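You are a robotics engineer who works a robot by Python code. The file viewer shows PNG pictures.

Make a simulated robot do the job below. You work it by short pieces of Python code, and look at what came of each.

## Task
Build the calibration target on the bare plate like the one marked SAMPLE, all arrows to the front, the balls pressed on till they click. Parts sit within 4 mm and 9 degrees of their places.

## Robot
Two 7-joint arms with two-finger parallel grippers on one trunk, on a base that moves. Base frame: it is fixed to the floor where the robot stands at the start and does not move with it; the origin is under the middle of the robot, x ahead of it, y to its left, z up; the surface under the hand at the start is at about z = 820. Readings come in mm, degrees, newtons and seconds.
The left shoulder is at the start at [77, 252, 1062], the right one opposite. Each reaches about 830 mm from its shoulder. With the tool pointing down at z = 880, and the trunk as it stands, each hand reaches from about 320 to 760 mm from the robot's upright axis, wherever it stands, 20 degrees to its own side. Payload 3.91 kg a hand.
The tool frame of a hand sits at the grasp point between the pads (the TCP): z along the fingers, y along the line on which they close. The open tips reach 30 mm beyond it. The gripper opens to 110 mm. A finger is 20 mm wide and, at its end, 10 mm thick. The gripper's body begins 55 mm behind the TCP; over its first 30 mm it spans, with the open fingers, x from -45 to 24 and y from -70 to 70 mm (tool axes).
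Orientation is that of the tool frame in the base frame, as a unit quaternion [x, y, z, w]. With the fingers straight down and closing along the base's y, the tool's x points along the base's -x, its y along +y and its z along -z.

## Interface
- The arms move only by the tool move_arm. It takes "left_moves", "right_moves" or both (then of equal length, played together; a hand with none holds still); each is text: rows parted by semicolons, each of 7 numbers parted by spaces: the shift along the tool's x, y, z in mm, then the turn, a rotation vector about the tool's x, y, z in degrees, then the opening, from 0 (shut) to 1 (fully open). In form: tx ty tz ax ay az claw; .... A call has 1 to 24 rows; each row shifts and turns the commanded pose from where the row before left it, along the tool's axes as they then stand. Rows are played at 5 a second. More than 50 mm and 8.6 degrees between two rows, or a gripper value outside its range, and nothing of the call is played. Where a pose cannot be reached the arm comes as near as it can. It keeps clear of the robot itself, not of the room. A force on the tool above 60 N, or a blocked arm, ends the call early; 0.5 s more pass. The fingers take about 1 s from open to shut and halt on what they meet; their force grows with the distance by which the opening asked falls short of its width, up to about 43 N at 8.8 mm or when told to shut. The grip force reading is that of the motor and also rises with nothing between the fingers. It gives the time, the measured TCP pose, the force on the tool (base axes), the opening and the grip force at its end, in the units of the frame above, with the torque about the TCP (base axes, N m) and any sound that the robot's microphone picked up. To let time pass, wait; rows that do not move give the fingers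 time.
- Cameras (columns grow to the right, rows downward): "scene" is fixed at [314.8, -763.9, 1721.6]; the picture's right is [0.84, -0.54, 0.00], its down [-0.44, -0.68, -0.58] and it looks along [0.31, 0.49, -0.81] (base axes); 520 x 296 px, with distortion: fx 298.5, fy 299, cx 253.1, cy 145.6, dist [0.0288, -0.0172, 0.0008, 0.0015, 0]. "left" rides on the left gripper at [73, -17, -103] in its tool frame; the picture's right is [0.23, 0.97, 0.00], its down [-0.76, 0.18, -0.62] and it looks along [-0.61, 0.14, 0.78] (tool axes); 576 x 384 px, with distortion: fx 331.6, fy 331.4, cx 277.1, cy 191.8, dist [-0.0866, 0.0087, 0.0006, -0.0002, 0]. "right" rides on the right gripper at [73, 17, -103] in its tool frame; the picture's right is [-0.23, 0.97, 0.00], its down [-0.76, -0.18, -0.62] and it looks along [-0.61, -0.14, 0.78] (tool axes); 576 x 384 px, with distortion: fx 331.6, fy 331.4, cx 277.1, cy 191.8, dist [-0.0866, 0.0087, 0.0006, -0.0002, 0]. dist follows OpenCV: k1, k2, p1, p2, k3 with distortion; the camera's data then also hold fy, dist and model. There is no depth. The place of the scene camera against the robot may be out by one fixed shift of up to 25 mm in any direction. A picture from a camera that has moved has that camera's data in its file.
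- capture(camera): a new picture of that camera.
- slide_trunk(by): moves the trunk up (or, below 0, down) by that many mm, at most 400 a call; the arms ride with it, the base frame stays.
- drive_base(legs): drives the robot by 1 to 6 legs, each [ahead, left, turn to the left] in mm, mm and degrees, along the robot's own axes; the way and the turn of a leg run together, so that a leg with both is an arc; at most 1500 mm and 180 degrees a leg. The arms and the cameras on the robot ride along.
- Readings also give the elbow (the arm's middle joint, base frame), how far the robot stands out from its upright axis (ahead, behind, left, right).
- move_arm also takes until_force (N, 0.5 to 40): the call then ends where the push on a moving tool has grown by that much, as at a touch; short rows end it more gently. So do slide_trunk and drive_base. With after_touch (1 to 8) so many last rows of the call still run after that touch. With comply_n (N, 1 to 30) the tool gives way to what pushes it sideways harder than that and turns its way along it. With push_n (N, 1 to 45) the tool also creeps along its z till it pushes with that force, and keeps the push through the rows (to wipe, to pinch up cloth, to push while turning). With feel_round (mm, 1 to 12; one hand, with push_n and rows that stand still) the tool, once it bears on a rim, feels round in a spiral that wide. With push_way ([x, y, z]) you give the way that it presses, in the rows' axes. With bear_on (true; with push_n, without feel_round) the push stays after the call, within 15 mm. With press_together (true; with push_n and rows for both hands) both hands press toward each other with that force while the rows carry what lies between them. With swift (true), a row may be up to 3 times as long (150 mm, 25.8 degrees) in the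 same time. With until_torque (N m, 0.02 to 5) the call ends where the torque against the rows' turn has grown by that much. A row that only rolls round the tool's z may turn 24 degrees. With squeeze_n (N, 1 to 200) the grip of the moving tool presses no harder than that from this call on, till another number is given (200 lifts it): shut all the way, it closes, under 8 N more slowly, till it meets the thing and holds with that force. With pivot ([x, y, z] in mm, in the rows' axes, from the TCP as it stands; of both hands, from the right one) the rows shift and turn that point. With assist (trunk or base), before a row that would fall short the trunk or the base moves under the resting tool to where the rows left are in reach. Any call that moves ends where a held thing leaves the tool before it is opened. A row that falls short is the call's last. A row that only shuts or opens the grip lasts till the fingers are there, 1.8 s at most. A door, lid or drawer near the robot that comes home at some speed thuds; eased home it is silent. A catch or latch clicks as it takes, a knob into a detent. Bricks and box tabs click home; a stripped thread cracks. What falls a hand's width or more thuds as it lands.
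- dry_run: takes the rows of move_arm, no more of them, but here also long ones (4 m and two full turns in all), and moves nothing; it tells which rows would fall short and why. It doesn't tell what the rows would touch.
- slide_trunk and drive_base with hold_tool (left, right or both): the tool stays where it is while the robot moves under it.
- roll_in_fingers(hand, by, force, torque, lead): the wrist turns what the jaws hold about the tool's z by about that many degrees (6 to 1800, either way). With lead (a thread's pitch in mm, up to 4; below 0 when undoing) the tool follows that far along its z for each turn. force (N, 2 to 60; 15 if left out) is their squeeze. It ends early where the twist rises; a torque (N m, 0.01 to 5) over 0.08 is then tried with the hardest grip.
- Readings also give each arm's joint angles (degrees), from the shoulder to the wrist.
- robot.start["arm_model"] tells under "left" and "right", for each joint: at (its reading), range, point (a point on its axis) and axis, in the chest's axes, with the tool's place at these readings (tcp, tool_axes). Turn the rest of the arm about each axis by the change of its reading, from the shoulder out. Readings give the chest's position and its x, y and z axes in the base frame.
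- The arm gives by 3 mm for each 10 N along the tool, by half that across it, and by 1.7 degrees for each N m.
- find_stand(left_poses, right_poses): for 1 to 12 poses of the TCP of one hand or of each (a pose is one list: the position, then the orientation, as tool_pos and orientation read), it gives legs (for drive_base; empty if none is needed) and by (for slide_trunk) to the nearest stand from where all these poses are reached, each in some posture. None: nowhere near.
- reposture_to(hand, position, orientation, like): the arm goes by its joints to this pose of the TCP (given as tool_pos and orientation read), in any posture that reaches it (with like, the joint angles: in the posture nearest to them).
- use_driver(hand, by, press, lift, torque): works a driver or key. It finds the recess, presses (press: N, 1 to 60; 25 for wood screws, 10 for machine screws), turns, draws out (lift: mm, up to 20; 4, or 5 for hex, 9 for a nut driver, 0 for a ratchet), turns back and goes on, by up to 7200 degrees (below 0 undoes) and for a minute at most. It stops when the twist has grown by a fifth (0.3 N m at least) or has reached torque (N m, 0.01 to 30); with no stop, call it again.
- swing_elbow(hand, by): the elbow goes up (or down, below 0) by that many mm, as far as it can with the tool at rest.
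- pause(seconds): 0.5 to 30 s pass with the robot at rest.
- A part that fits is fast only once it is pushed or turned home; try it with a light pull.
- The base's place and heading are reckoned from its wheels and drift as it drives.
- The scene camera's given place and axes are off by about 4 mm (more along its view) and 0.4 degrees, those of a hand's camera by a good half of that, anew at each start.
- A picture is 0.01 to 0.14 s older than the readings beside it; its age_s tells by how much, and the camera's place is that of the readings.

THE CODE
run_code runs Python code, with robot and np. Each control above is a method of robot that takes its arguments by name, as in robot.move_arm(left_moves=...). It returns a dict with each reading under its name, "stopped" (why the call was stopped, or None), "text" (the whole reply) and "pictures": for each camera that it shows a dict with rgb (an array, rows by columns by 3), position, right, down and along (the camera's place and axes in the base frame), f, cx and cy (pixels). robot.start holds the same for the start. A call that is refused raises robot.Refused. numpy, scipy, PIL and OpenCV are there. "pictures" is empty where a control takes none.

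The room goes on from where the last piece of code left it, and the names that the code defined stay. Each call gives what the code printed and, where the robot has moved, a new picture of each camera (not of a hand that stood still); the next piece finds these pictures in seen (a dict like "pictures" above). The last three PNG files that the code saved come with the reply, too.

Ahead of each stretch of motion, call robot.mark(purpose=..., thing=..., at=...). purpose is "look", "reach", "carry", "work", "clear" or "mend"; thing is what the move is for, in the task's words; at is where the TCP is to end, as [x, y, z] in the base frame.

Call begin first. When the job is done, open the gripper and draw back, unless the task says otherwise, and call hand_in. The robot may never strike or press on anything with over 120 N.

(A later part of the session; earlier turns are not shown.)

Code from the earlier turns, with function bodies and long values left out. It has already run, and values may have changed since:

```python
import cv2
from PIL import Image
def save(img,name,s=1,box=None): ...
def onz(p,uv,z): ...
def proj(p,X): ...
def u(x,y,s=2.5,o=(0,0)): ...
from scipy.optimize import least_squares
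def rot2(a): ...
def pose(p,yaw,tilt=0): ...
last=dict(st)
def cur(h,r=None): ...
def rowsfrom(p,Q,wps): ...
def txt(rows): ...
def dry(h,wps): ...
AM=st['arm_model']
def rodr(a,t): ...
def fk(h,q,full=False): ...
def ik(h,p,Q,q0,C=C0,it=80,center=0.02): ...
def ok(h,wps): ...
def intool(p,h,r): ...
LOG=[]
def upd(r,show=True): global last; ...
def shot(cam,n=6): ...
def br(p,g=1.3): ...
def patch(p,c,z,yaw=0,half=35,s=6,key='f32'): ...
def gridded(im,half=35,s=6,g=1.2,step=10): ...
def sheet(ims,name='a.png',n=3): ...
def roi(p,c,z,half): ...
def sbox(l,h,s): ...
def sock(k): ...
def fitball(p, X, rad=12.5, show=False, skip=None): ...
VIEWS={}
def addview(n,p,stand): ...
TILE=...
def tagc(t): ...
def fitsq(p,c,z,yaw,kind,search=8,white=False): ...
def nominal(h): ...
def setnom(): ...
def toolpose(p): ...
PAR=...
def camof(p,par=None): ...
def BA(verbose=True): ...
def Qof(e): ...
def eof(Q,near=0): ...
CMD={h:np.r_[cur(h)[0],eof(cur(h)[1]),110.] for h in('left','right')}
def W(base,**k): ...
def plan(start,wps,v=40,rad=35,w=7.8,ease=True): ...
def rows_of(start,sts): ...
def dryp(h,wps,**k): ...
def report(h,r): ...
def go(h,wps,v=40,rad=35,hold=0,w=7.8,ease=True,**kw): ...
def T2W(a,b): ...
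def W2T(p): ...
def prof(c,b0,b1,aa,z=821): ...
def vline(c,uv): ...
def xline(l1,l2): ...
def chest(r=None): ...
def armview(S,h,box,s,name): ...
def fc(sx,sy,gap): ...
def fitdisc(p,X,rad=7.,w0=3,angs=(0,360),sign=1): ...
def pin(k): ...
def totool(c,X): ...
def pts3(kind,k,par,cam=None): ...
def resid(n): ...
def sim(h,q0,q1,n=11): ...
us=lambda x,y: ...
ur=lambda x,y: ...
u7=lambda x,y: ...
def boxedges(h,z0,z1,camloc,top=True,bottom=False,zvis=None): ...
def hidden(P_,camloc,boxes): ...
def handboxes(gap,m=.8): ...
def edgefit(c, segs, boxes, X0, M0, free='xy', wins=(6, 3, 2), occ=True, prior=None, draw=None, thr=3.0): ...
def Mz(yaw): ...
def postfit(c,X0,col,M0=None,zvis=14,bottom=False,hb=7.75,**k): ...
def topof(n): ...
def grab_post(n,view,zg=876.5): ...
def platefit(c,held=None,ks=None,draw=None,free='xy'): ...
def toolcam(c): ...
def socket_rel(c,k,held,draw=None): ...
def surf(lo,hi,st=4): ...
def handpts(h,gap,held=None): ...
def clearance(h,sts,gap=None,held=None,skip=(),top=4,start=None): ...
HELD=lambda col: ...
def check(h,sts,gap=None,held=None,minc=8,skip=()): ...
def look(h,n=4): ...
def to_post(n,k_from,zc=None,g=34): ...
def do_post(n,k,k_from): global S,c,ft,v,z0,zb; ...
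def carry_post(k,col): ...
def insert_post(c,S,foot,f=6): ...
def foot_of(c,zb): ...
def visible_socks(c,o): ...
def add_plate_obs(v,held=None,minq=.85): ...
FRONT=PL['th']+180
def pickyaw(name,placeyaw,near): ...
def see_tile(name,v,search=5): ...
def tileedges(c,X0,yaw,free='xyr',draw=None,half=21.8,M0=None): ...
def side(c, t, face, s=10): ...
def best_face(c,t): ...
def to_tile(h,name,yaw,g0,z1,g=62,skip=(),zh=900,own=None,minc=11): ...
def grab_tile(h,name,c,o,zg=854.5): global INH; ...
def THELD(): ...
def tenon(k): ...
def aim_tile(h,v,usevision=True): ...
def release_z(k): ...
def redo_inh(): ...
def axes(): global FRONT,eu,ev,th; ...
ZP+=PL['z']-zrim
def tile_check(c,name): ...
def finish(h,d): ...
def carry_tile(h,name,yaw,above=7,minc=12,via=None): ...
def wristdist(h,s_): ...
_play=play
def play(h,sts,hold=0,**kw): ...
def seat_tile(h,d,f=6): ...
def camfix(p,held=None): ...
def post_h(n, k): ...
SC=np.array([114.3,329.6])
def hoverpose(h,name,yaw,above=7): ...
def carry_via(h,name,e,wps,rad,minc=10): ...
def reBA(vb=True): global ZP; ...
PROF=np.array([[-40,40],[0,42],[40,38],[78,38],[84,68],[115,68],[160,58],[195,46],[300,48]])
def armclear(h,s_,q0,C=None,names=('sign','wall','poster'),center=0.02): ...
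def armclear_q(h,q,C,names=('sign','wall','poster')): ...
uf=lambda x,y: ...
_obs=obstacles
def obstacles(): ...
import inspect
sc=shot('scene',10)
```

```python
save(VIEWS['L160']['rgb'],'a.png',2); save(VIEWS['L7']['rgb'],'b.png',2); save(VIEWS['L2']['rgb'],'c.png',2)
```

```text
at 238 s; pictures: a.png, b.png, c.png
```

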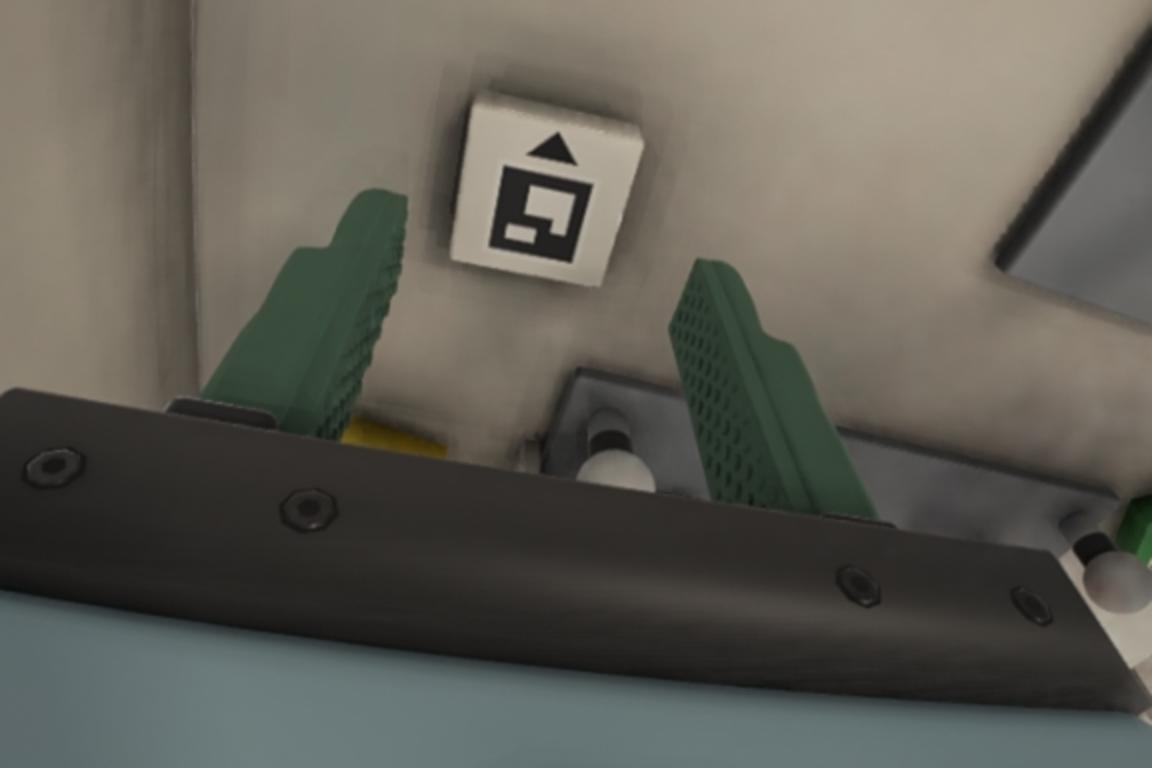

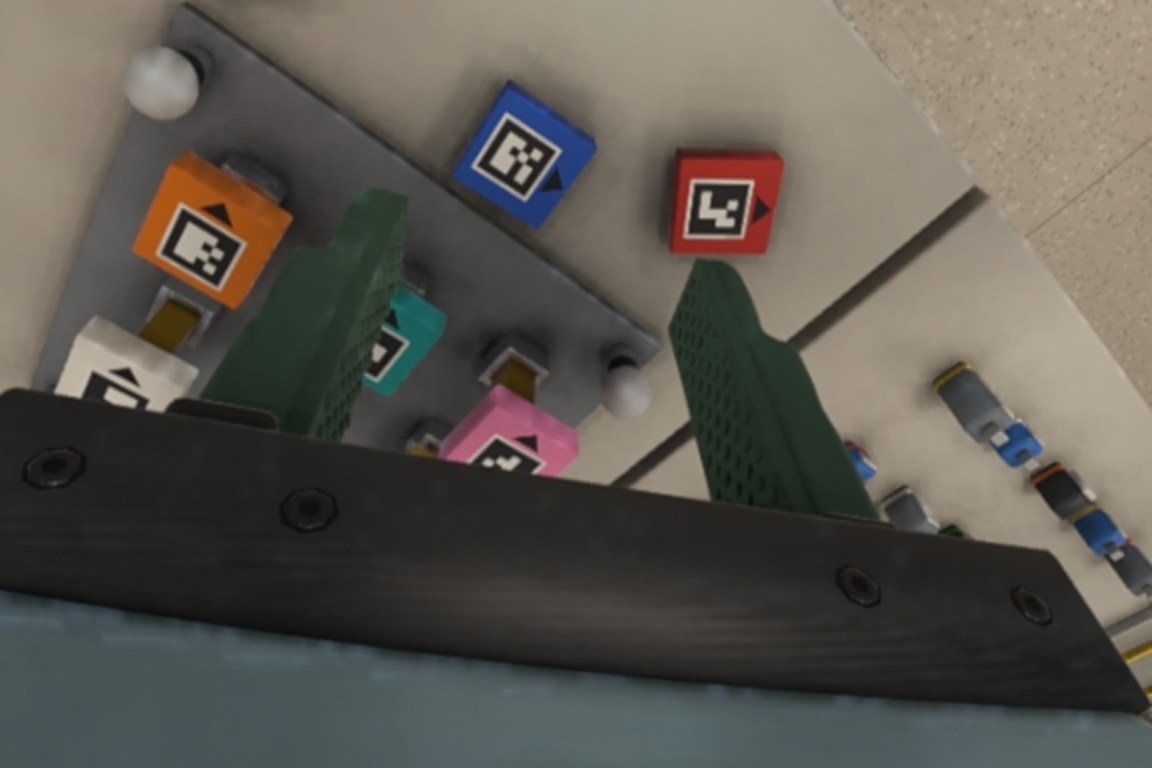

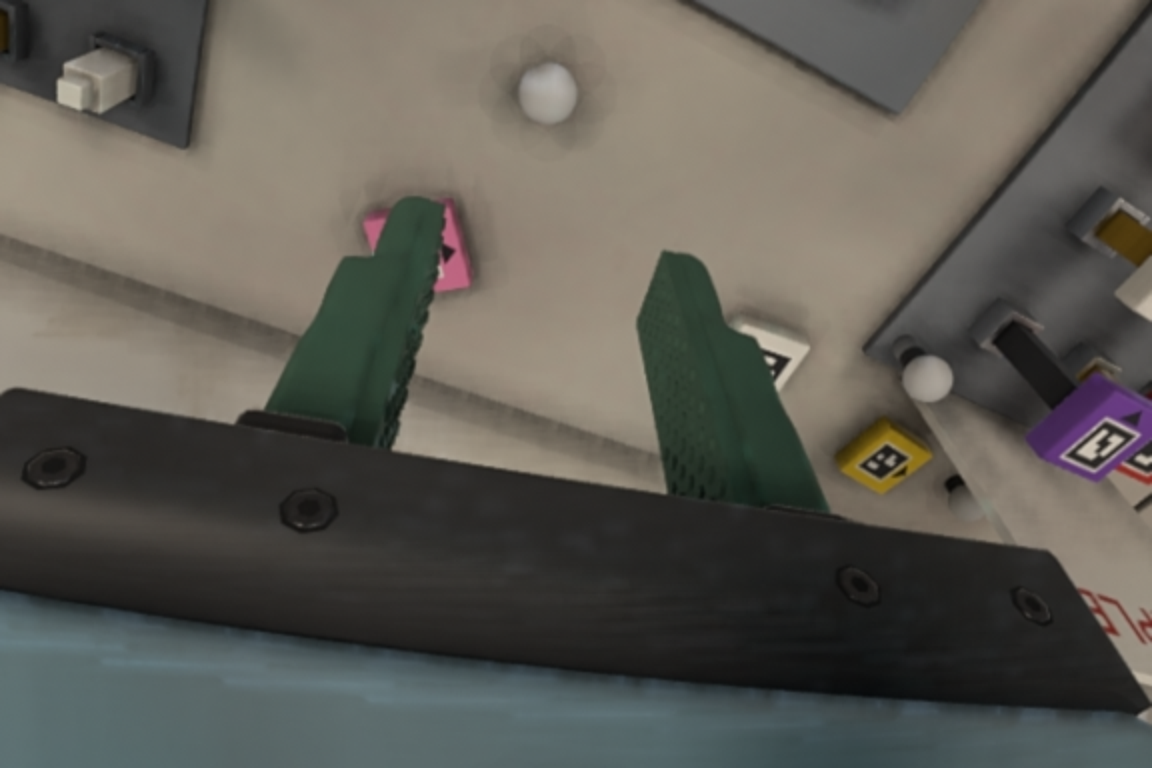

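```python
save(br(VIEWS['S0']['rgb']) if False else VIEWS['S0']['rgb'],'a.png',2.5); save(np.clip(sc['f32']*1.8,0,255).astype(np.uint8),'b.png',2.5); save(VIEWS['L0']['rgb'],'c.png',2)
print([ (l.get('stands out'),l.get('robot x, y, heading')) for l in LOG[:6]])
```

```text
[([485.0, 311.0, 344.0, 619.0], [156.1, -170.1, 0.0]), ([635.0, 312.0, 312.0, 619.0], [156.3, -170.3, 0.0]), ([636.0, 312.0, 309.0, 619.0], [156.3, -170.3, 0.0]), ([604.0, 312.0, 318.0, 619.0], [156.3, -170.3, 0.0]), ([603.0, 312.0, 318.0, 619.0], [156.3, -170.3, 0.0]), ([425.0, 311.0, 489.0, 620.0], [156.3, -170.3, 0.0])]
at 238 s; pictures: a.png, b.png, c.png
```

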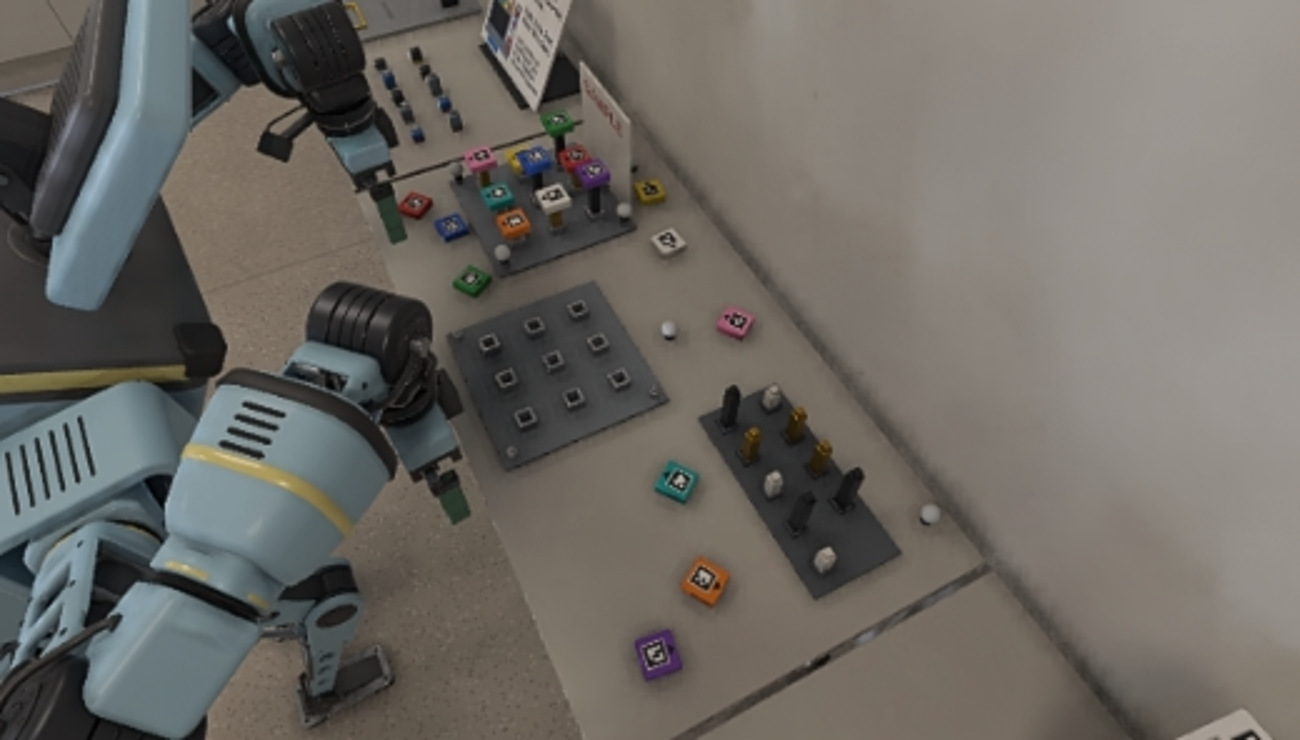

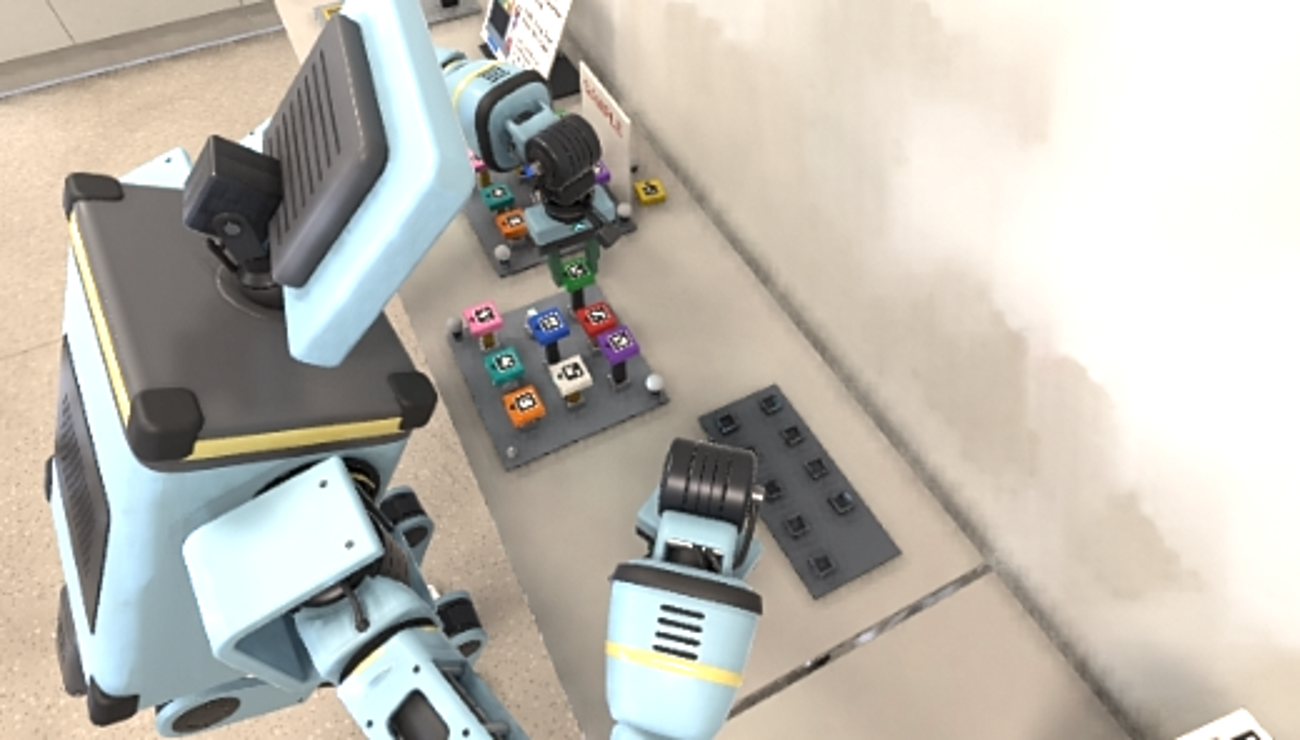

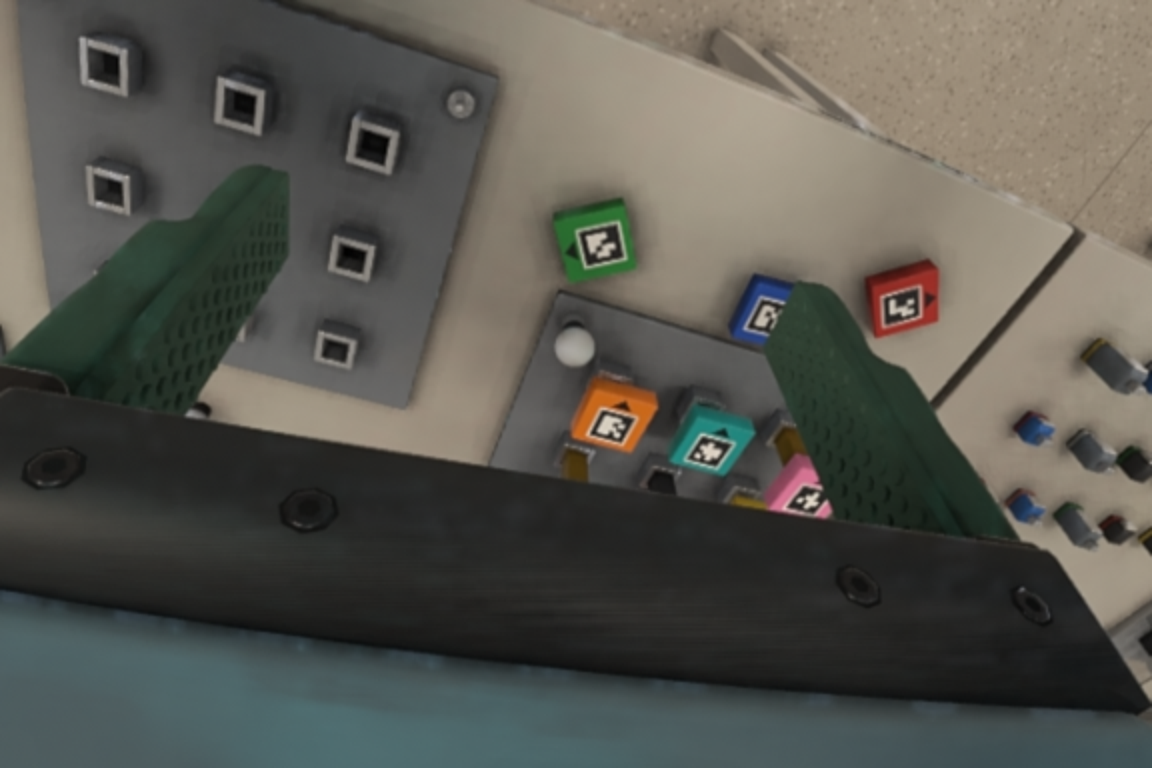

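```python
def chest_at(x,y,hd,dz=0):
    C=chest(); b=np.array(last['robot x, y, heading']); Z=np.eye(3); Z[:2,:2]=rot2(hd-b[2])
    return (Z@(C[0]-np.r_[b[:2],0])+[x,y,dz],Z@C[1])
def selfmotion(h,s_,q0,C,step=3,n=60):
    q,er,el=ik(h,s_[:3],Qof(s_[3:6]),q0,C,center=0); out=[(q,er,el)]; rg=np.array(AM[h]['range'])
    for sg in(1,-1):
        qq=q.copy(); prev=None
        for i in range(n):
            P_,T,pts,ax=fk(h,qq,True); J=np.r_[np.cross(ax,P_-pts).T,300*ax.T]; nv=np.linalg.svd(J)[2][-1]
            if prev is None: nv*=sg
            elif nv@prev<0: nv=-nv
            prev=nv; q2=qq+step*nv
            if (q2<rg[:,0]).any() or (q2>rg[:,1]).any(): break
            qq,er,el=ik(h,s_[:3],Qof(s_[3:6]),q2,C,it=6,center=0)
            (out.append if sg>0 else lambda x:out.insert(0,x))((qq,er,el))
    return out
qn=np.array(last['left_joint angles'])
C2=chest_at(166,-70,-20)
for nm,s_ in (('tile',np.r_[T2W(315,270),854.5,84,0,0,80]),('ball',np.r_[T2W(304,344),861,84,0,0,44])):
    print(nm)
    for q,er,el in selfmotion('left',s_,qn,C2)[::8]: print(q.round(),round(er,1),el.round(),armclear_q('left',q,C2))
```

```text
tile
[  94.   24.  -19.   58. -148.  115.  -74.] 0.0 [635. 162. 939.] {'slope': -25, 'sign': -4, 'wall': 16, 'poster': 146}
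[  98.   31.  -34.   58. -133.  110.  -67.] 0.0 [639. 189. 959.] {'slope': -20, 'sign': -3, 'wall': 16, 'poster': 120}
[ 103.   36.  -51.   58. -119.  104.  -63.] 0.0 [643. 209. 985.] {'slope': -14, 'sign': -4, 'wall': 16, 'poster': 99}
[ 110.   39.  -68.   58. -106.   97.  -60.] 0.0 [ 645.  222. 1014.] {'slope': -7, 'sign': -4, 'wall': 16, 'poster': 87}
[119.  41. -85.  58. -94.  90. -59.] 0.0 [ 646.  228. 1045.] {'slope': 0, 'sign': -4, 'wall': 15, 'poster': 81}
[ 127.   40. -103.   58.  -82.   83.  -59.] 0.0 [ 647.  226. 1075.] {'slope': 7, 'sign': -4, 'wall': 15, 'poster': 82}
[ 135.   38. -120.   58.  -69.   77.  -61.] 0.0 [ 647.  216. 1105.] {'slope': 13, 'sign': -2, 'wall': 15, 'poster': 91}
[ 141.   34. -137.   58.  -56.   70.  -64.] 0.0 [ 645.  199. 1133.] {'slope': 20, 'sign': 2, 'wall': 15, 'poster': 107}
ball
[  92.   35.  -22.   61. -140.  115.  -76.] 0.0 [628. 220. 944.] {'slope': -25, 'sign': -4, 'wall': 27, 'poster': 85}
[  97.   41.  -37.   61. -126.  109.  -71.] 0.0 [628. 245. 968.] {'slope': -19, 'sign': -3, 'wall': 28, 'poster': 69}
[ 103.   46.  -54.   61. -113.  102.  -67.] 0.0 [628. 263. 996.] {'slope': -12, 'sign': -4, 'wall': 28, 'poster': 55}
[ 112.   49.  -72.   61. -101.   96.  -65.] 0.0 [ 629.  274. 1026.] {'slope': -6, 'sign': -4, 'wall': 28, 'poster': 48}
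[121.  50. -90.  61. -90.  89. -64.] 0.0 [ 629.  277. 1056.] {'slope': 1, 'sign': -2, 'wall': 28, 'poster': 45}
[ 131.   49. -108.   61.  -80.   83.  -65.] 0.0 [ 630.  274. 1086.] {'slope': 7, 'sign': 2, 'wall': 28, 'poster': 47}
[ 139.   46. -125.   61.  -68.   76.  -67.] 0.0 [ 630.  263. 1115.] {'slope': 14, 'sign': 8, 'wall': 28, 'poster': 55}
[ 146.   41. -142.   61.  -55.   69.  -70.] 0.0 [ 631.  245. 1143.] {'slope': 21, 'sign': 15, 'wall': 27, 'poster': 68}
at 238 s; pictures: none, as the robot has not moved
```

```python
h='left'; s=CMD[h]; op=W(s,g=60); zr=release_z('BL')+3
robot.mark(purpose='clear',thing='green tile',at=[s[0],s[1],zr+110])
r=play(h,[op]+plan(op,[W(op,z=zr)],v=16))
v=look(h); tile_check(camof(v),'green')
r=upd(robot.slide_trunk(by=110))
for hh in('left','right'):
    t,Q=cur(hh,r); print(hh,t,eof(Q,CMD[hh][3]),r[hh+'_joint angles'],r[hh+'_elbow'])
print(r['stopped'],r['chest position'],r['chest axes'],r['trunk travel left (down, up)'],r['robot x, y, heading'])
```

```text
t=239.7 left [ 648.2 -104.5  970.8] [84.   -0.15 -0.17] cmd [ 648.15 -105.75  968.99   83.97    0.      0.     60.  ] F [0.2, -0.1, 0.6] M [0.01, 0.03, 0.0] gap 60.4 0.0 stop: None
    left joints allow a turn about the tool's z of [150.0, -210.0]
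 placed green off [ 0.46 -0.67] yaw off 0.0 scale 0.986 q 0.97
left [ 647.5 -106.7 1078.2] [83.92 -0.16 -0.01] [116.8, 20.9, -78.1, 93.1, -85.8, 102.8, -23.0] [530.4, 170.8, 1196.9]
right [ 521.9 -569.3 1083.1] [20.28  0.04  0.23] [85.2, 77.5, -39.1, 122.8, 98.3, -112.7, 24.0] [298.5, -746.8, 1150.2]
None [192.0, -172.0, 1180.5] [[0.9191, -0.0017, -0.394], [0.0019, 1.0, 0.0], [0.394, -0.0008, 0.9191]] [-433.0, 81.0] [156.3, -170.3, 0.0]
at 242 s; pictures: scene, right, left
```

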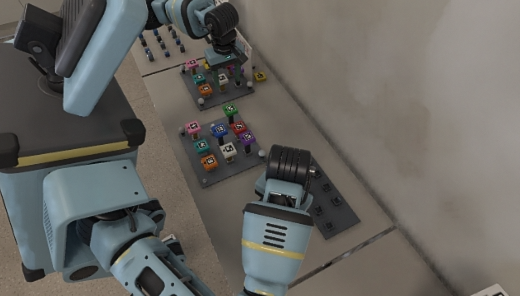

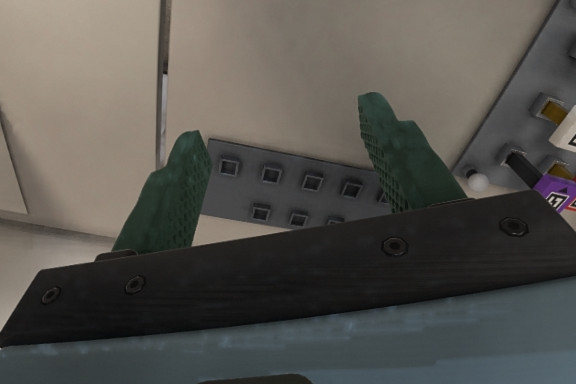

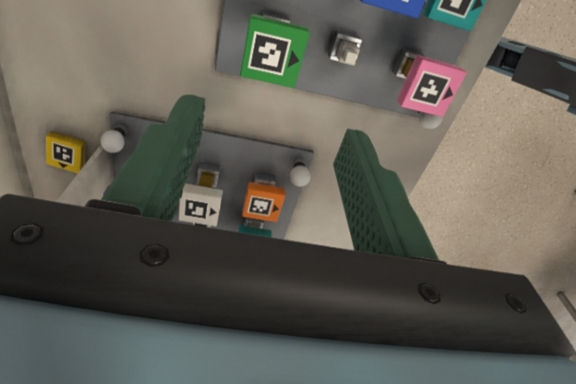

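```python
for hh in('left','right'):
    t,Q=cur(hh); CMD[hh][:3]=t; CMD[hh][3:6]=eof(Q,CMD[hh][3])
v=look('left'); 
c=camof(VIEWS['L0']); print('leg foot',W2T(onz(c,u(720,35,2),0)))
qn=np.array(last['left_joint angles'])
P_tile=np.r_[T2W(315,270),854.5,84,0,0,80]; P_ball=np.r_[T2W(304,344),861,84,0,0,44]; P_ml=np.r_[T2W(0,72),897,174,0,0,44]; P_fr=np.r_[T2W(-108,-112),880,39,0,0,25]
def pathik(h,A,B,q,C,n=12,center=.02):
    for f in np.linspace(0,1,n)[1:]:
        s_=A+(B-A)*f; q,er,el=ik(h,s_[:3],Qof(s_[3:6]),q,C,it=5,center=0)
    return ik(h,B[:3],Qof(B[3:6]),q,C,it=20,center=0)
for (a,b,hd) in [(-410,57,-20),(-380,57,-20),(-370,20,-20),(-370,-20,-20),(-370,-43,-20),(-370,-43,-30),(-360,0,-15),(-350,-43,-10),(-380,0,-30)]:
    x,y=T2W(a,b); C2=chest_at(x,y,hd); sh=C2[0]+C2[1]@[20,252,0]
    q,er,el=pathik('left',CMD['left'],P_tile,qn,C2); o1=armclear_q('left',q,C2); q2,er2,el2=pathik('left',P_tile,P_ball,q,C2); o2=armclear_q('left',q2,C2)
    wd=lambda s_:round(np.linalg.norm(s_[:3]+[0,0,190]-sh))
    fr=rot2(-hd)@(P_fr[:2]-[x,y])
    print((a,b,hd),np.round([x,y]),'wd',wd(P_tile),wd(P_ball),wd(P_ml),wd(P_fr),'FRrel',fr.round(),'\n   ',q.round(),o1,'\n   ',q2.round(),o2)
```

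```text
leg foot [-111.73  462.69]
(-410, 57, -20) [166. -70.] wd 625 615 376 453 FRrel [334. -91.] 
    [ 99.  30. -84.  38. -97.  80. -68.] {'slope': 10, 'sign': -3, 'wall': 18, 'poster': 125} 
    [ 98.  40. -83.  44. -96.  80. -72.] {'slope': 10, 'sign': 7, 'wall': 30, 'poster': 72}
(-380, 57, -20) [196. -73.] wd 596 586 353 441 FRrel [305. -98.] 
    [ 98.  38. -84.  55. -98.  80. -59.] {'slope': 10, 'sign': -2, 'wall': 15, 'poster': 83} 
    [ 97.  48. -83.  59. -97.  80. -64.] {'slope': 10, 'sign': 3, 'wall': 28, 'poster': 46}
(-370, 20, -20) [ 202. -111.] wd 586 581 324 404 FRrel [286. -65.] 
    [ 97.  44. -84.  59. -98.  80. -61.] {'slope': 10, 'sign': -3, 'wall': 16, 'poster': 89} 
    [ 96.  52. -83.  61. -96.  80. -67.] {'slope': 10, 'sign': 5, 'wall': 28, 'poster': 55}
(-370, -20, -20) [ 198. -151.] wd 589 589 303 369 FRrel [276. -26.] 
    [ 96.  47. -83.  58. -97.  79. -65.] {'slope': 11, 'sign': -3, 'wall': 17, 'poster': 111} 
    [ 96.  55. -82.  58. -95.  79. -73.] {'slope': 11, 'sign': 7, 'wall': 30, 'poster': 74}
(-370, -43, -20) [ 195. -174.] wd 592 595 294 349 FRrel [271.  -4.] 
    [ 96.  49. -83.  57. -96.  79. -68.] {'slope': 11, 'sign': -3, 'wall': 18, 'poster': 123} 
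    [ 95.  55. -82.  55. -95.  79. -76.] {'slope': 11, 'sign': 7, 'wall': 32, 'poster': 82}
(-370, -43, -30) [ 195. -174.] wd 559 566 252 314 FRrel [267.  44.] 
    [ 93.  68. -84.  70. -93.  76. -64.] {'slope': 14, 'sign': -3, 'wall': 16, 'poster': 103} 
    [ 92.  74. -84.  67. -90.  75. -73.] {'slope': 15, 'sign': 11, 'wall': 29, 'poster': 75}
(-360, 0, -15) [ 210. -132.] wd 597 593 326 398 FRrel [266. -71.] 
    [ 98.  38. -84.  54. -98.  80. -64.] {'slope': 10, 'sign': -3, 'wall': 17, 'poster': 106} 
    [ 97.  46. -83.  56. -97.  80. -71.] {'slope': 10, 'sign': 7, 'wall': 30, 'poster': 69}
(-350, -43, -10) [ 215. -176.] wd 610 611 319 372 FRrel [246. -52.] 
    [ 98.  33. -83.  47. -98.  80. -72.] {'slope': 10, 'sign': -1, 'wall': 19, 'poster': 138} 
    [ 98.  40. -83.  47. -97.  80. -79.] {'slope': 10, 'sign': 6, 'wall': 33, 'poster': 88}
(-380, 0, -30) [ 190. -130.] wd 562 563 278 356 FRrel [294.   8.] 
    [ 94.  63. -83.  69. -94.  77. -60.] {'slope': 13, 'sign': -4, 'wall': 15, 'poster': 85} 
    [ 93.  70. -83.  68. -92.  76. -68.] {'slope': 14, 'sign': 9, 'wall': 28, 'poster': 58}
at 242 s; pictures: none, as the robot has not moved
```

```python
for (a,b,hd) in [(-380,57,-20),(-370,0,-20),(-390,0,-30),(-370,-43,-25)]:
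    x,y=T2W(a,b); C2=chest_at(x,y,hd); print((a,b,hd),np.round([x,y]))
    for nm,s_ in (('tile',P_tile),('ball',P_ball)):
        q0=pathik('left',CMD['left'],s_,qn,C2)[0]
        for q,er,el in selfmotion('left',s_,q0,C2)[::-1][::6]:
            if q[2]<-80: print('  ',nm,q.round(),el.round(),armclear_q('left',q,C2))
```

```text
(-380, 57, -20) [196. -73.]
   tile [ 97.  38. -82.  55. -99.  81. -59.] [ 649.  223. 1098.] {'slope': 9, 'sign': -2, 'wall': 15, 'poster': 84}
   tile [103.  38. -95.  55. -90.  76. -59.] [ 653.  221. 1120.] {'slope': 14, 'sign': -3, 'wall': 15, 'poster': 82}
   tile [ 109.   37. -108.   55.  -81.   71.  -59.] [ 657.  216. 1141.] {'slope': 19, 'sign': 1, 'wall': 14, 'poster': 84}
   tile [ 114.   35. -121.   55.  -71.   66.  -61.] [ 661.  207. 1161.] {'slope': 24, 'sign': 7, 'wall': 14, 'poster': 90}
   tile [ 119.   33. -134.   55.  -60.   61.  -63.] [ 663.  194. 1180.] {'slope': 29, 'sign': 16, 'wall': 14, 'poster': 101}
   tile [ 122.   29. -145.   55.  -49.   57.  -67.] [ 664.  177. 1196.] {'slope': 33, 'sign': 24, 'wall': 14, 'poster': 117}
   ball [ 99.  48. -88.  59. -94.  78. -64.] [ 635.  274. 1115.] {'slope': 12, 'sign': 4, 'wall': 27, 'poster': 45}
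   ball [ 106.   47. -101.   59.  -85.   73.  -64.] [ 640.  271. 1137.] {'slope': 17, 'sign': 10, 'wall': 27, 'poster': 45}
   ball [ 113.   46. -115.   59.  -77.   68.  -65.] [ 644.  264. 1158.] {'slope': 22, 'sign': 16, 'wall': 26, 'poster': 48}
   ball [ 119.   43. -128.   59.  -67.   63.  -67.] [ 648.  253. 1178.] {'slope': 27, 'sign': 19, 'wall': 26, 'poster': 54}
   ball [ 123.   40. -140.   59.  -57.   59.  -70.] [ 652.  239. 1197.] {'slope': 31, 'sign': 21, 'wall': 25, 'poster': 65}
(-370, 0, -20) [ 200. -131.]
   tile [100.  46. -90.  59. -93.  77. -63.] [ 643.  206. 1115.] {'slope': 13, 'sign': -2, 'wall': 16, 'poster': 99}
   tile [ 107.   45. -103.   59.  -85.   72.  -63.] [ 648.  202. 1136.] {'slope': 18, 'sign': -2, 'wall': 15, 'poster': 99}
   tile [ 113.   44. -117.   59.  -76.   67.  -64.] [ 652.  194. 1157.] {'slope': 23, 'sign': 7, 'wall': 15, 'poster': 103}
   tile [ 118.   41. -129.   59.  -66.   62.  -66.] [ 656.  183. 1177.] {'slope': 28, 'sign': 16, 'wall': 14, 'poster': 112}
   tile [ 123.   38. -142.   59.  -55.   57.  -69.] [ 660.  167. 1195.] {'slope': 33, 'sign': 23, 'wall': 14, 'poster': 125}
   ball [ 96.  54. -83.  60. -96.  79. -70.] [ 623.  247. 1111.] {'slope': 11, 'sign': 8, 'wall': 29, 'poster': 66}
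   ball [103.  54. -96.  60. -88.  75. -70.] [ 627.  246. 1131.] {'slope': 15, 'sign': 11, 'wall': 28, 'poster': 65}
   ball [ 110.   53. -110.   60.  -80.   70.  -70.] [ 632.  241. 1151.] {'slope': 20, 'sign': 15, 'wall': 27, 'poster': 67}
   ball [ 117.   51. -123.   60.  -71.   65.  -71.] [ 637.  233. 1171.] {'slope': 25, 'sign': 17, 'wall': 27, 'poster': 71}
   ball [ 122.   48. -136.   60.  -62.   61.  -74.] [ 642.  220. 1190.] {'slope': 29, 'sign': 19, 'wall': 26, 'poster': 79}
(-390, 0, -30) [ 180. -129.]
   tile [ 98.  61. -90.  65. -91.  75. -62.] [ 648.  209. 1124.] {'slope': 15, 'sign': -2, 'wall': 15, 'poster': 94}
   tile [ 107.   61. -104.   65.  -85.   71.  -62.] [ 652.  205. 1144.] {'slope': 19, 'sign': 1, 'wall': 15, 'poster': 94}
   tile [ 114.   59. -118.   65.  -77.   66.  -62.] [ 657.  198. 1163.] {'slope': 24, 'sign': 8, 'wall': 14, 'poster': 98}
   tile [ 121.   56. -131.   65.  -70.   61.  -64.] [ 661.  188. 1182.] {'slope': 29, 'sign': 16, 'wall': 14, 'poster': 105}
   tile [ 127.   53. -144.   65.  -60.   57.  -67.] [ 666.  173. 1201.] {'slope': 33, 'sign': 24, 'wall': 14, 'poster': 116}
   ball [ 130.   61. -146.   65.  -62.   58.  -74.] [ 647.  216. 1200.] {'slope': 32, 'sign': 20, 'wall': 26, 'poster': 80}
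   ball [ 124.   64. -132.   65.  -70.   63.  -72.] [ 641.  229. 1182.] {'slope': 27, 'sign': 18, 'wall': 26, 'poster': 73}
   ball [ 116.   67. -119.   65.  -77.   67.  -71.] [ 636.  237. 1165.] {'slope': 23, 'sign': 16, 'wall': 27, 'poster': 68}
   ball [ 107.   68. -105.   65.  -83.   71.  -70.] [ 632.  243. 1149.] {'slope': 19, 'sign': 14, 'wall': 28, 'poster': 66}
   ball [ 98.  68. -91.  65. -89.  74. -70.] [ 628.  246. 1133.] {'slope': 16, 'sign': 12, 'wall': 28, 'poster': 65}
(-370, -43, -25) [ 195. -174.]
   tile [100.  59. -92.  64. -90.  75. -65.] [ 639.  192. 1125.] {'slope': 15, 'sign': 0, 'wall': 16, 'poster': 111}
   tile [ 108.   58. -106.   64.  -83.   70.  -66.] [ 644.  188. 1145.] {'slope': 20, 'sign': 3, 'wall': 16, 'poster': 112}
   tile [ 115.   56. -120.   64.  -76.   66.  -66.] [ 649.  180. 1165.] {'slope': 24, 'sign': 11, 'wall': 15, 'poster': 116}
   tile [ 122.   54. -133.   64.  -68.   61.  -68.] [ 654.  169. 1184.] {'slope': 29, 'sign': 20, 'wall': 14, 'poster': 123}
   tile [ 127.   50. -145.   64.  -58.   56.  -71.] [ 659.  154. 1203.] {'slope': 34, 'sign': 24, 'wall': 14, 'poster': 135}
   ball [ 129.   57. -147.   62.  -58.   58.  -80.] [ 641.  192. 1201.] {'slope': 32, 'sign': 20, 'wall': 26, 'poster': 92}
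   ball [ 123.   61. -134.   62.  -67.   62.  -77.] [ 635.  205. 1184.] {'slope': 28, 'sign': 18, 'wall': 27, 'poster': 87}
   ball [ 116.   63. -120.   62.  -75.   67.  -75.] [ 629.  214. 1166.] {'slope': 23, 'sign': 16, 'wall': 28, 'poster': 83}
   ball [ 108.   65. -106.   62.  -82.   71.  -74.] [ 624.  220. 1149.] {'slope': 19, 'sign': 14, 'wall': 29, 'poster': 80}
   ball [100.  65. -92.  62. -88.  74. -74.] [ 620.  224. 1132.] {'slope': 16, 'sign': 11, 'wall': 30, 'poster': 78}
at 242 s; pictures: none, as the robot has not moved
```

```python
robot.mark(purpose='reach',thing='yellow tile',at=[892,67,854])
r=upd(robot.drive_base(legs=[[18.3,66.4,-23]],hold_tool='left'))
for hh in('left','right'):
    t,Q=cur(hh,r); CMD[hh][:3]=t; CMD[hh][3:6]=eof(Q,CMD[hh][3]); print(hh,CMD[hh],r[hh+'_joint angles'],r[hh+'_elbow'])
print(r['stopped'],r['chest position'],r['chest axes'],r['robot x, y, heading'])
print({k:v for k,v in PAR.items() if k[0]!='v'}.keys())
```

```text
left [ 647.5  -106.9  1080.7    83.68   -0.15   -0.17   60.  ] [115.3, 44.2, -74.5, 117.1, -80.7, 104.1, 1.2] [655.4, 192.6, 1187.9]
right [ 367.4  -619.   1084.5    -2.75    0.11    0.23   70.  ] [85.4, 77.5, -39.1, 122.9, 98.4, -112.7, 24.0] [92.5, -693.0, 1149.7]
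None [220.6, -124.7, 1179.8] [[0.8445, -0.3632, -0.3936], [0.3951, 0.9186, 0.0001], [0.3615, -0.1556, 0.9193]] [185.5, -108.6, -23.2]
dict_keys(['mleft', 'mright', 'scene', 'st0', 'plate', 'g', 'tgreen', 'tred', 'torange', 'tpink', 'tblue', 'twhite', 'tteal', 'tpurple', 'bM', 'bR', 'tyellow', 'f', 'pin', 'bM2', 'pF1', 'pF2', 'pF3', 'pB1', 'pB3', 'pB4', 'pF5', 'pB2'])
at 246 s; pictures: scene, right
```

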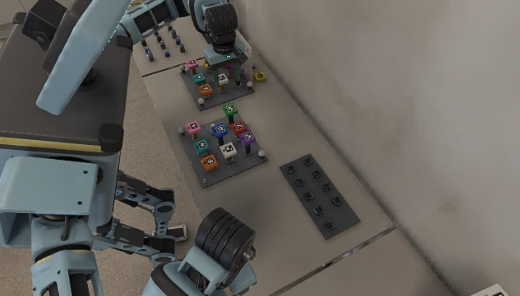

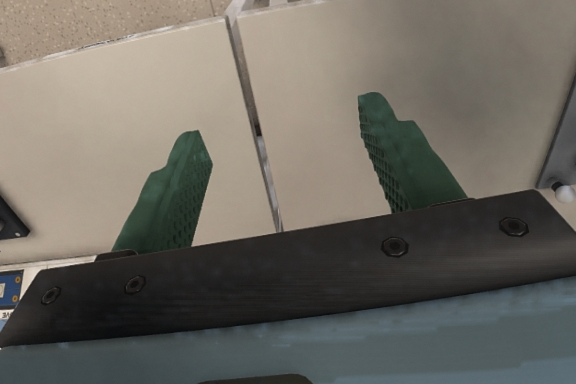

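```python
vb=v; va=look('left',6); cb,ca=camof(vb),camof(va); print(vb['name'],va['name'])
tg={'green':(sock('BL')[:2],FRONT,ZP+87.3+15.2),'pink':(sock('FL')[:2],FRONT,ZP+63.3+15.2),'yellow':(np.array(TILE['yellow'][:2]),TILE['yellow'][2],PAR['g'][0]),'sorange':(T2W(*(SC+[-72,-72])),FRONT,ZP+39.3+15.2)}
A_=[];B_=[]
for n,(p_,yw,z) in tg.items():
    os_=[fitsq(c,tagc([*p_,yw]),z,yw,'tag',8,False) for c in(cb,ca)]
    print(n,[(o['c']-tagc([*p_,yw]),round(o['yaw'],2),round(o['scale'],3),round(o['q'],2)) for o in os_]); A_.append(os_[0]['c']); B_.append(os_[1]['c'])
A_=np.array(A_);B_=np.array(B_); o0=np.array([560,-170.])
f=least_squares(lambda x:((A_-o0)@rot2(x[2]).T+o0+x[:2]-B_).ravel(),np.zeros(3)); print(f.x,f.fun)
save(va['rgb'],'a.png',2)
```

```text
L173 L174
green [(array([ 0.21, -1.47]), np.float64(173.99), np.float64(0.985), np.float64(0.99)), (array([ 1.1 , -1.92]), np.float64(173.87), np.float64(0.988), np.float64(0.99))]
pink [(array([0.64, 0.58]), np.float64(174.26), np.float64(0.983), np.float64(0.99)), (array([1.29, 0.51]), np.float64(174.13), np.float64(0.984), np.float64(0.99))]
yellow [(array([1.07, 0.01]), np.float64(74.36), np.float64(0.987), np.float64(0.94)), (array([ 3.11, -0.6 ]), np.float64(74.44), np.float64(0.99), np.float64(0.94))]
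sorange [(array([ 1.01, -0.3 ]), np.float64(174.14), np.float64(0.989), np.float64(0.92)), (array([ 2.37, -0.2 ]), np.float64(174.02), np.float64(0.993), np.float64(0.91))]
[ 0.84  0.02 -0.14] [ 0.11  0.24  0.4   0.23 -0.62 -0.19  0.11 -0.28]
at 246 s; pictures: a.png
```

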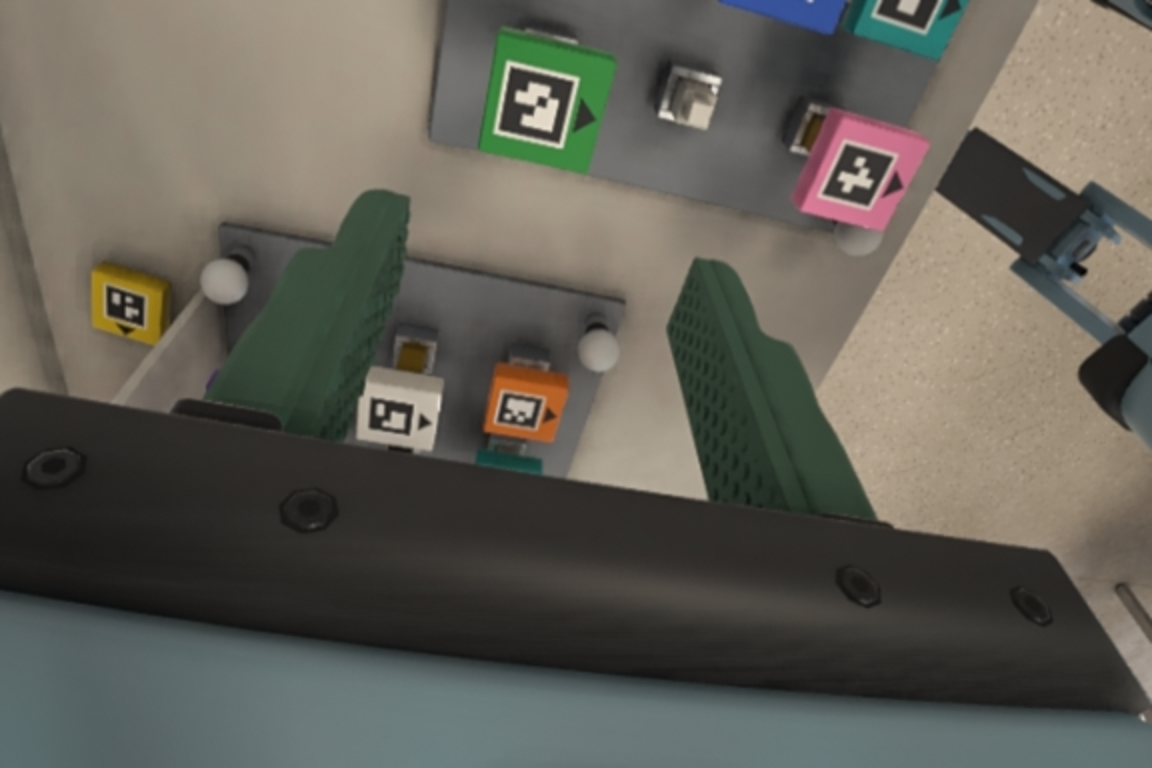

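```python
cs_=camof(sc); T_=np.array([646.7,-106.1,945.3]); M_=Qof((84,-.15,-.17)).as_matrix()
box=(205,68,256,112); S=20
im=np.clip(sc['f32']*1.7,0,255).astype(np.uint8); im=np.array(Image.fromarray(im).crop(box).resize(((box[2]-box[0])*S,(box[3]-box[1])*S),Image.LANCZOS)); im0=im.copy()
def dr(im,c,P_,col,box,S,closed=True):
    uv=(proj(c,P_)-box[:2]+.5)*S-.5; cv2.polylines(im,[np.round(uv).astype(np.int32)],closed,col,1,cv2.LINE_AA)
for z,w,xx,col in((-55,58,20,(255,0,0)),(-72,61,24,(0,255,0)),(-95,61,24,(255,255,0))):
    dr(im,cs_,T_+np.array([[-xx,-w,z],[xx,-w,z],[xx,w,z],[-xx,w,z]])@M_.T,col,box,S)
Image.fromarray(im).save('a.png'); Image.fromarray(im0).save('b.png')
```

```text
at 246 s; pictures: a.png, b.png
```

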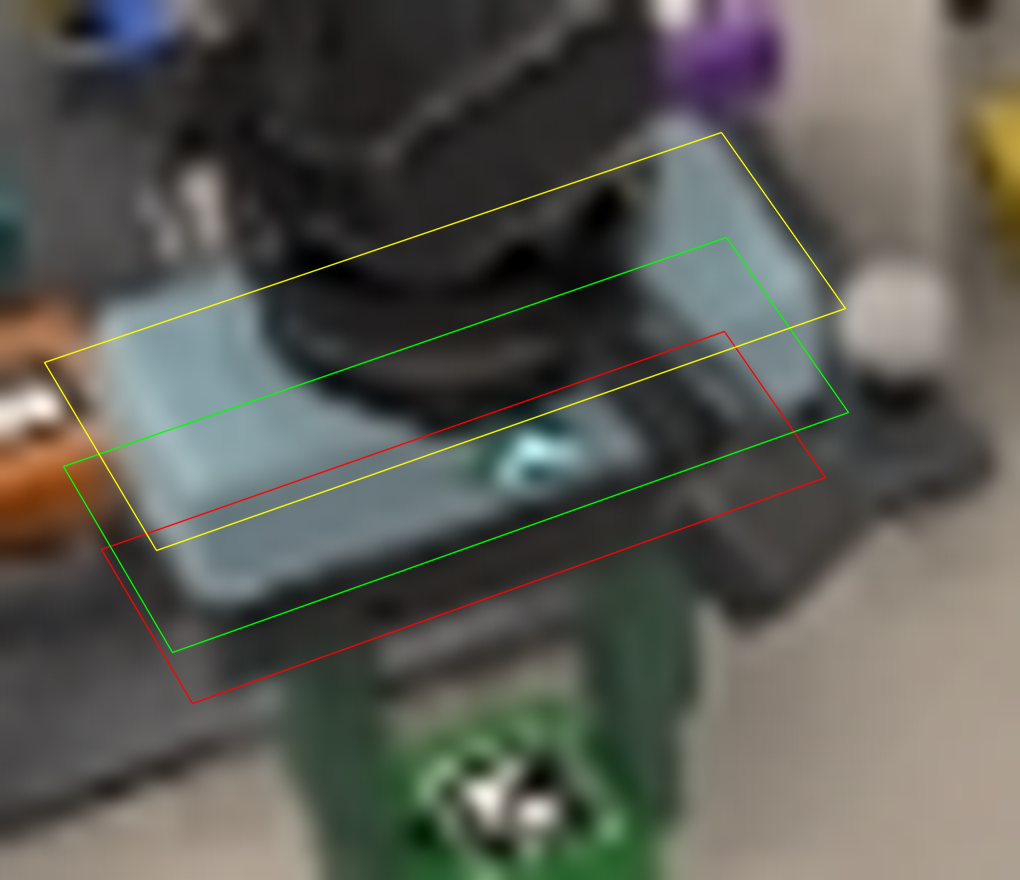

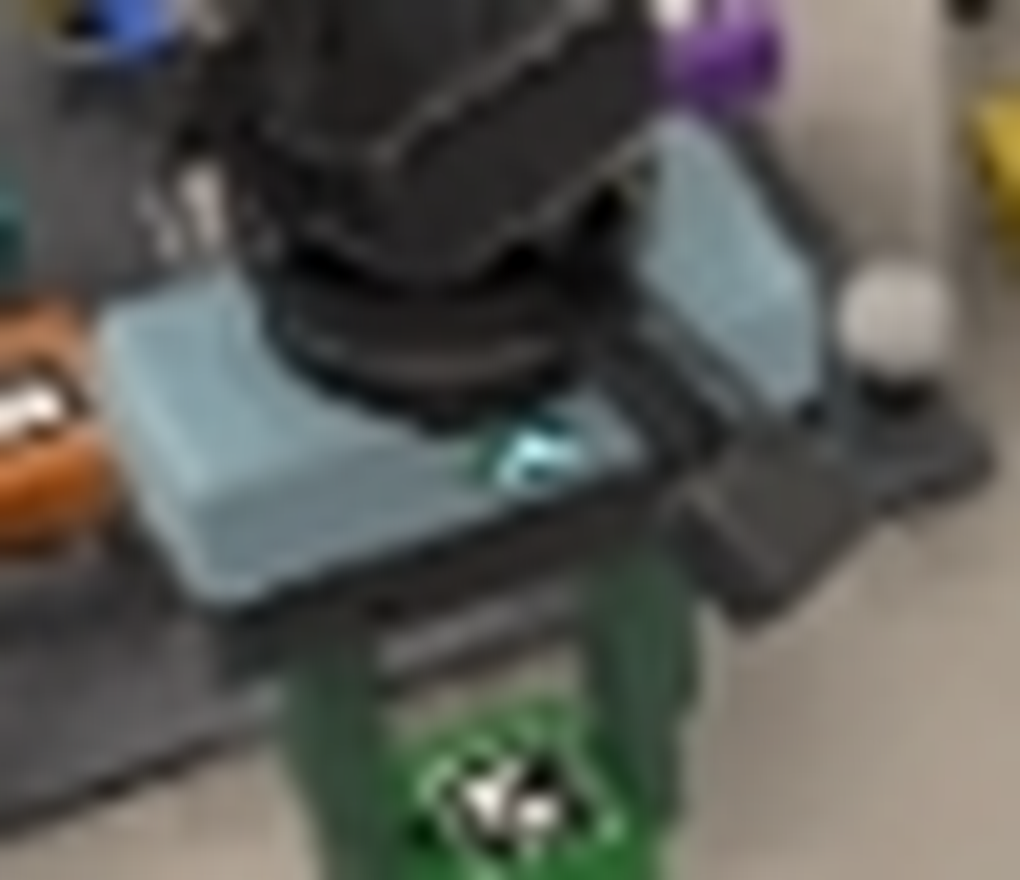

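```python
h='left'; s=CMD[h]; tgt=np.r_[T2W(310,268),1058,84,0,0,78]
sts=plan(s,[W(tgt,p=T2W(300,235),z=1075),tgt],v=36,rad=40)
check(h,sts,minc=8)
robot.mark(purpose='reach',thing='yellow tile',at=[*T2W(312,270),854.5])
r=play(h,sts,hold=1); print(r['left_joint angles'],r['left_elbow'],r['chest position']); v1=look(h,8); save(v1['rgb'],'a.png',2.5)
```

```text
clearance [(10.0, ('body', 'wall'), [904.0, 65.0, 1058.0, 84.0]), (16.0, ('finger', 'wall'), [904.0, 65.0, 1058.0, 84.0])]
 t=248.6 left [ 902.3   65.2 1055.6] [84.16  0.23  0.26] cmd [ 904.17   64.59 1058.     84.      0.      0.     78.  ] F [-0.3, 0.2, -0.3] M [0.01, 0.04, 0.0] gap 78.1 0.1 stop: None
    left joints allow a turn about the tool's z of [110.0, -230.0]
[114.6, 49.9, -77.9, 64.5, -95.0, 102.4, -58.6] [646.4, 222.4, 1180.5] [220.4, -123.9, 1179.2]
at 249 s; pictures: scene, left, a.png
```

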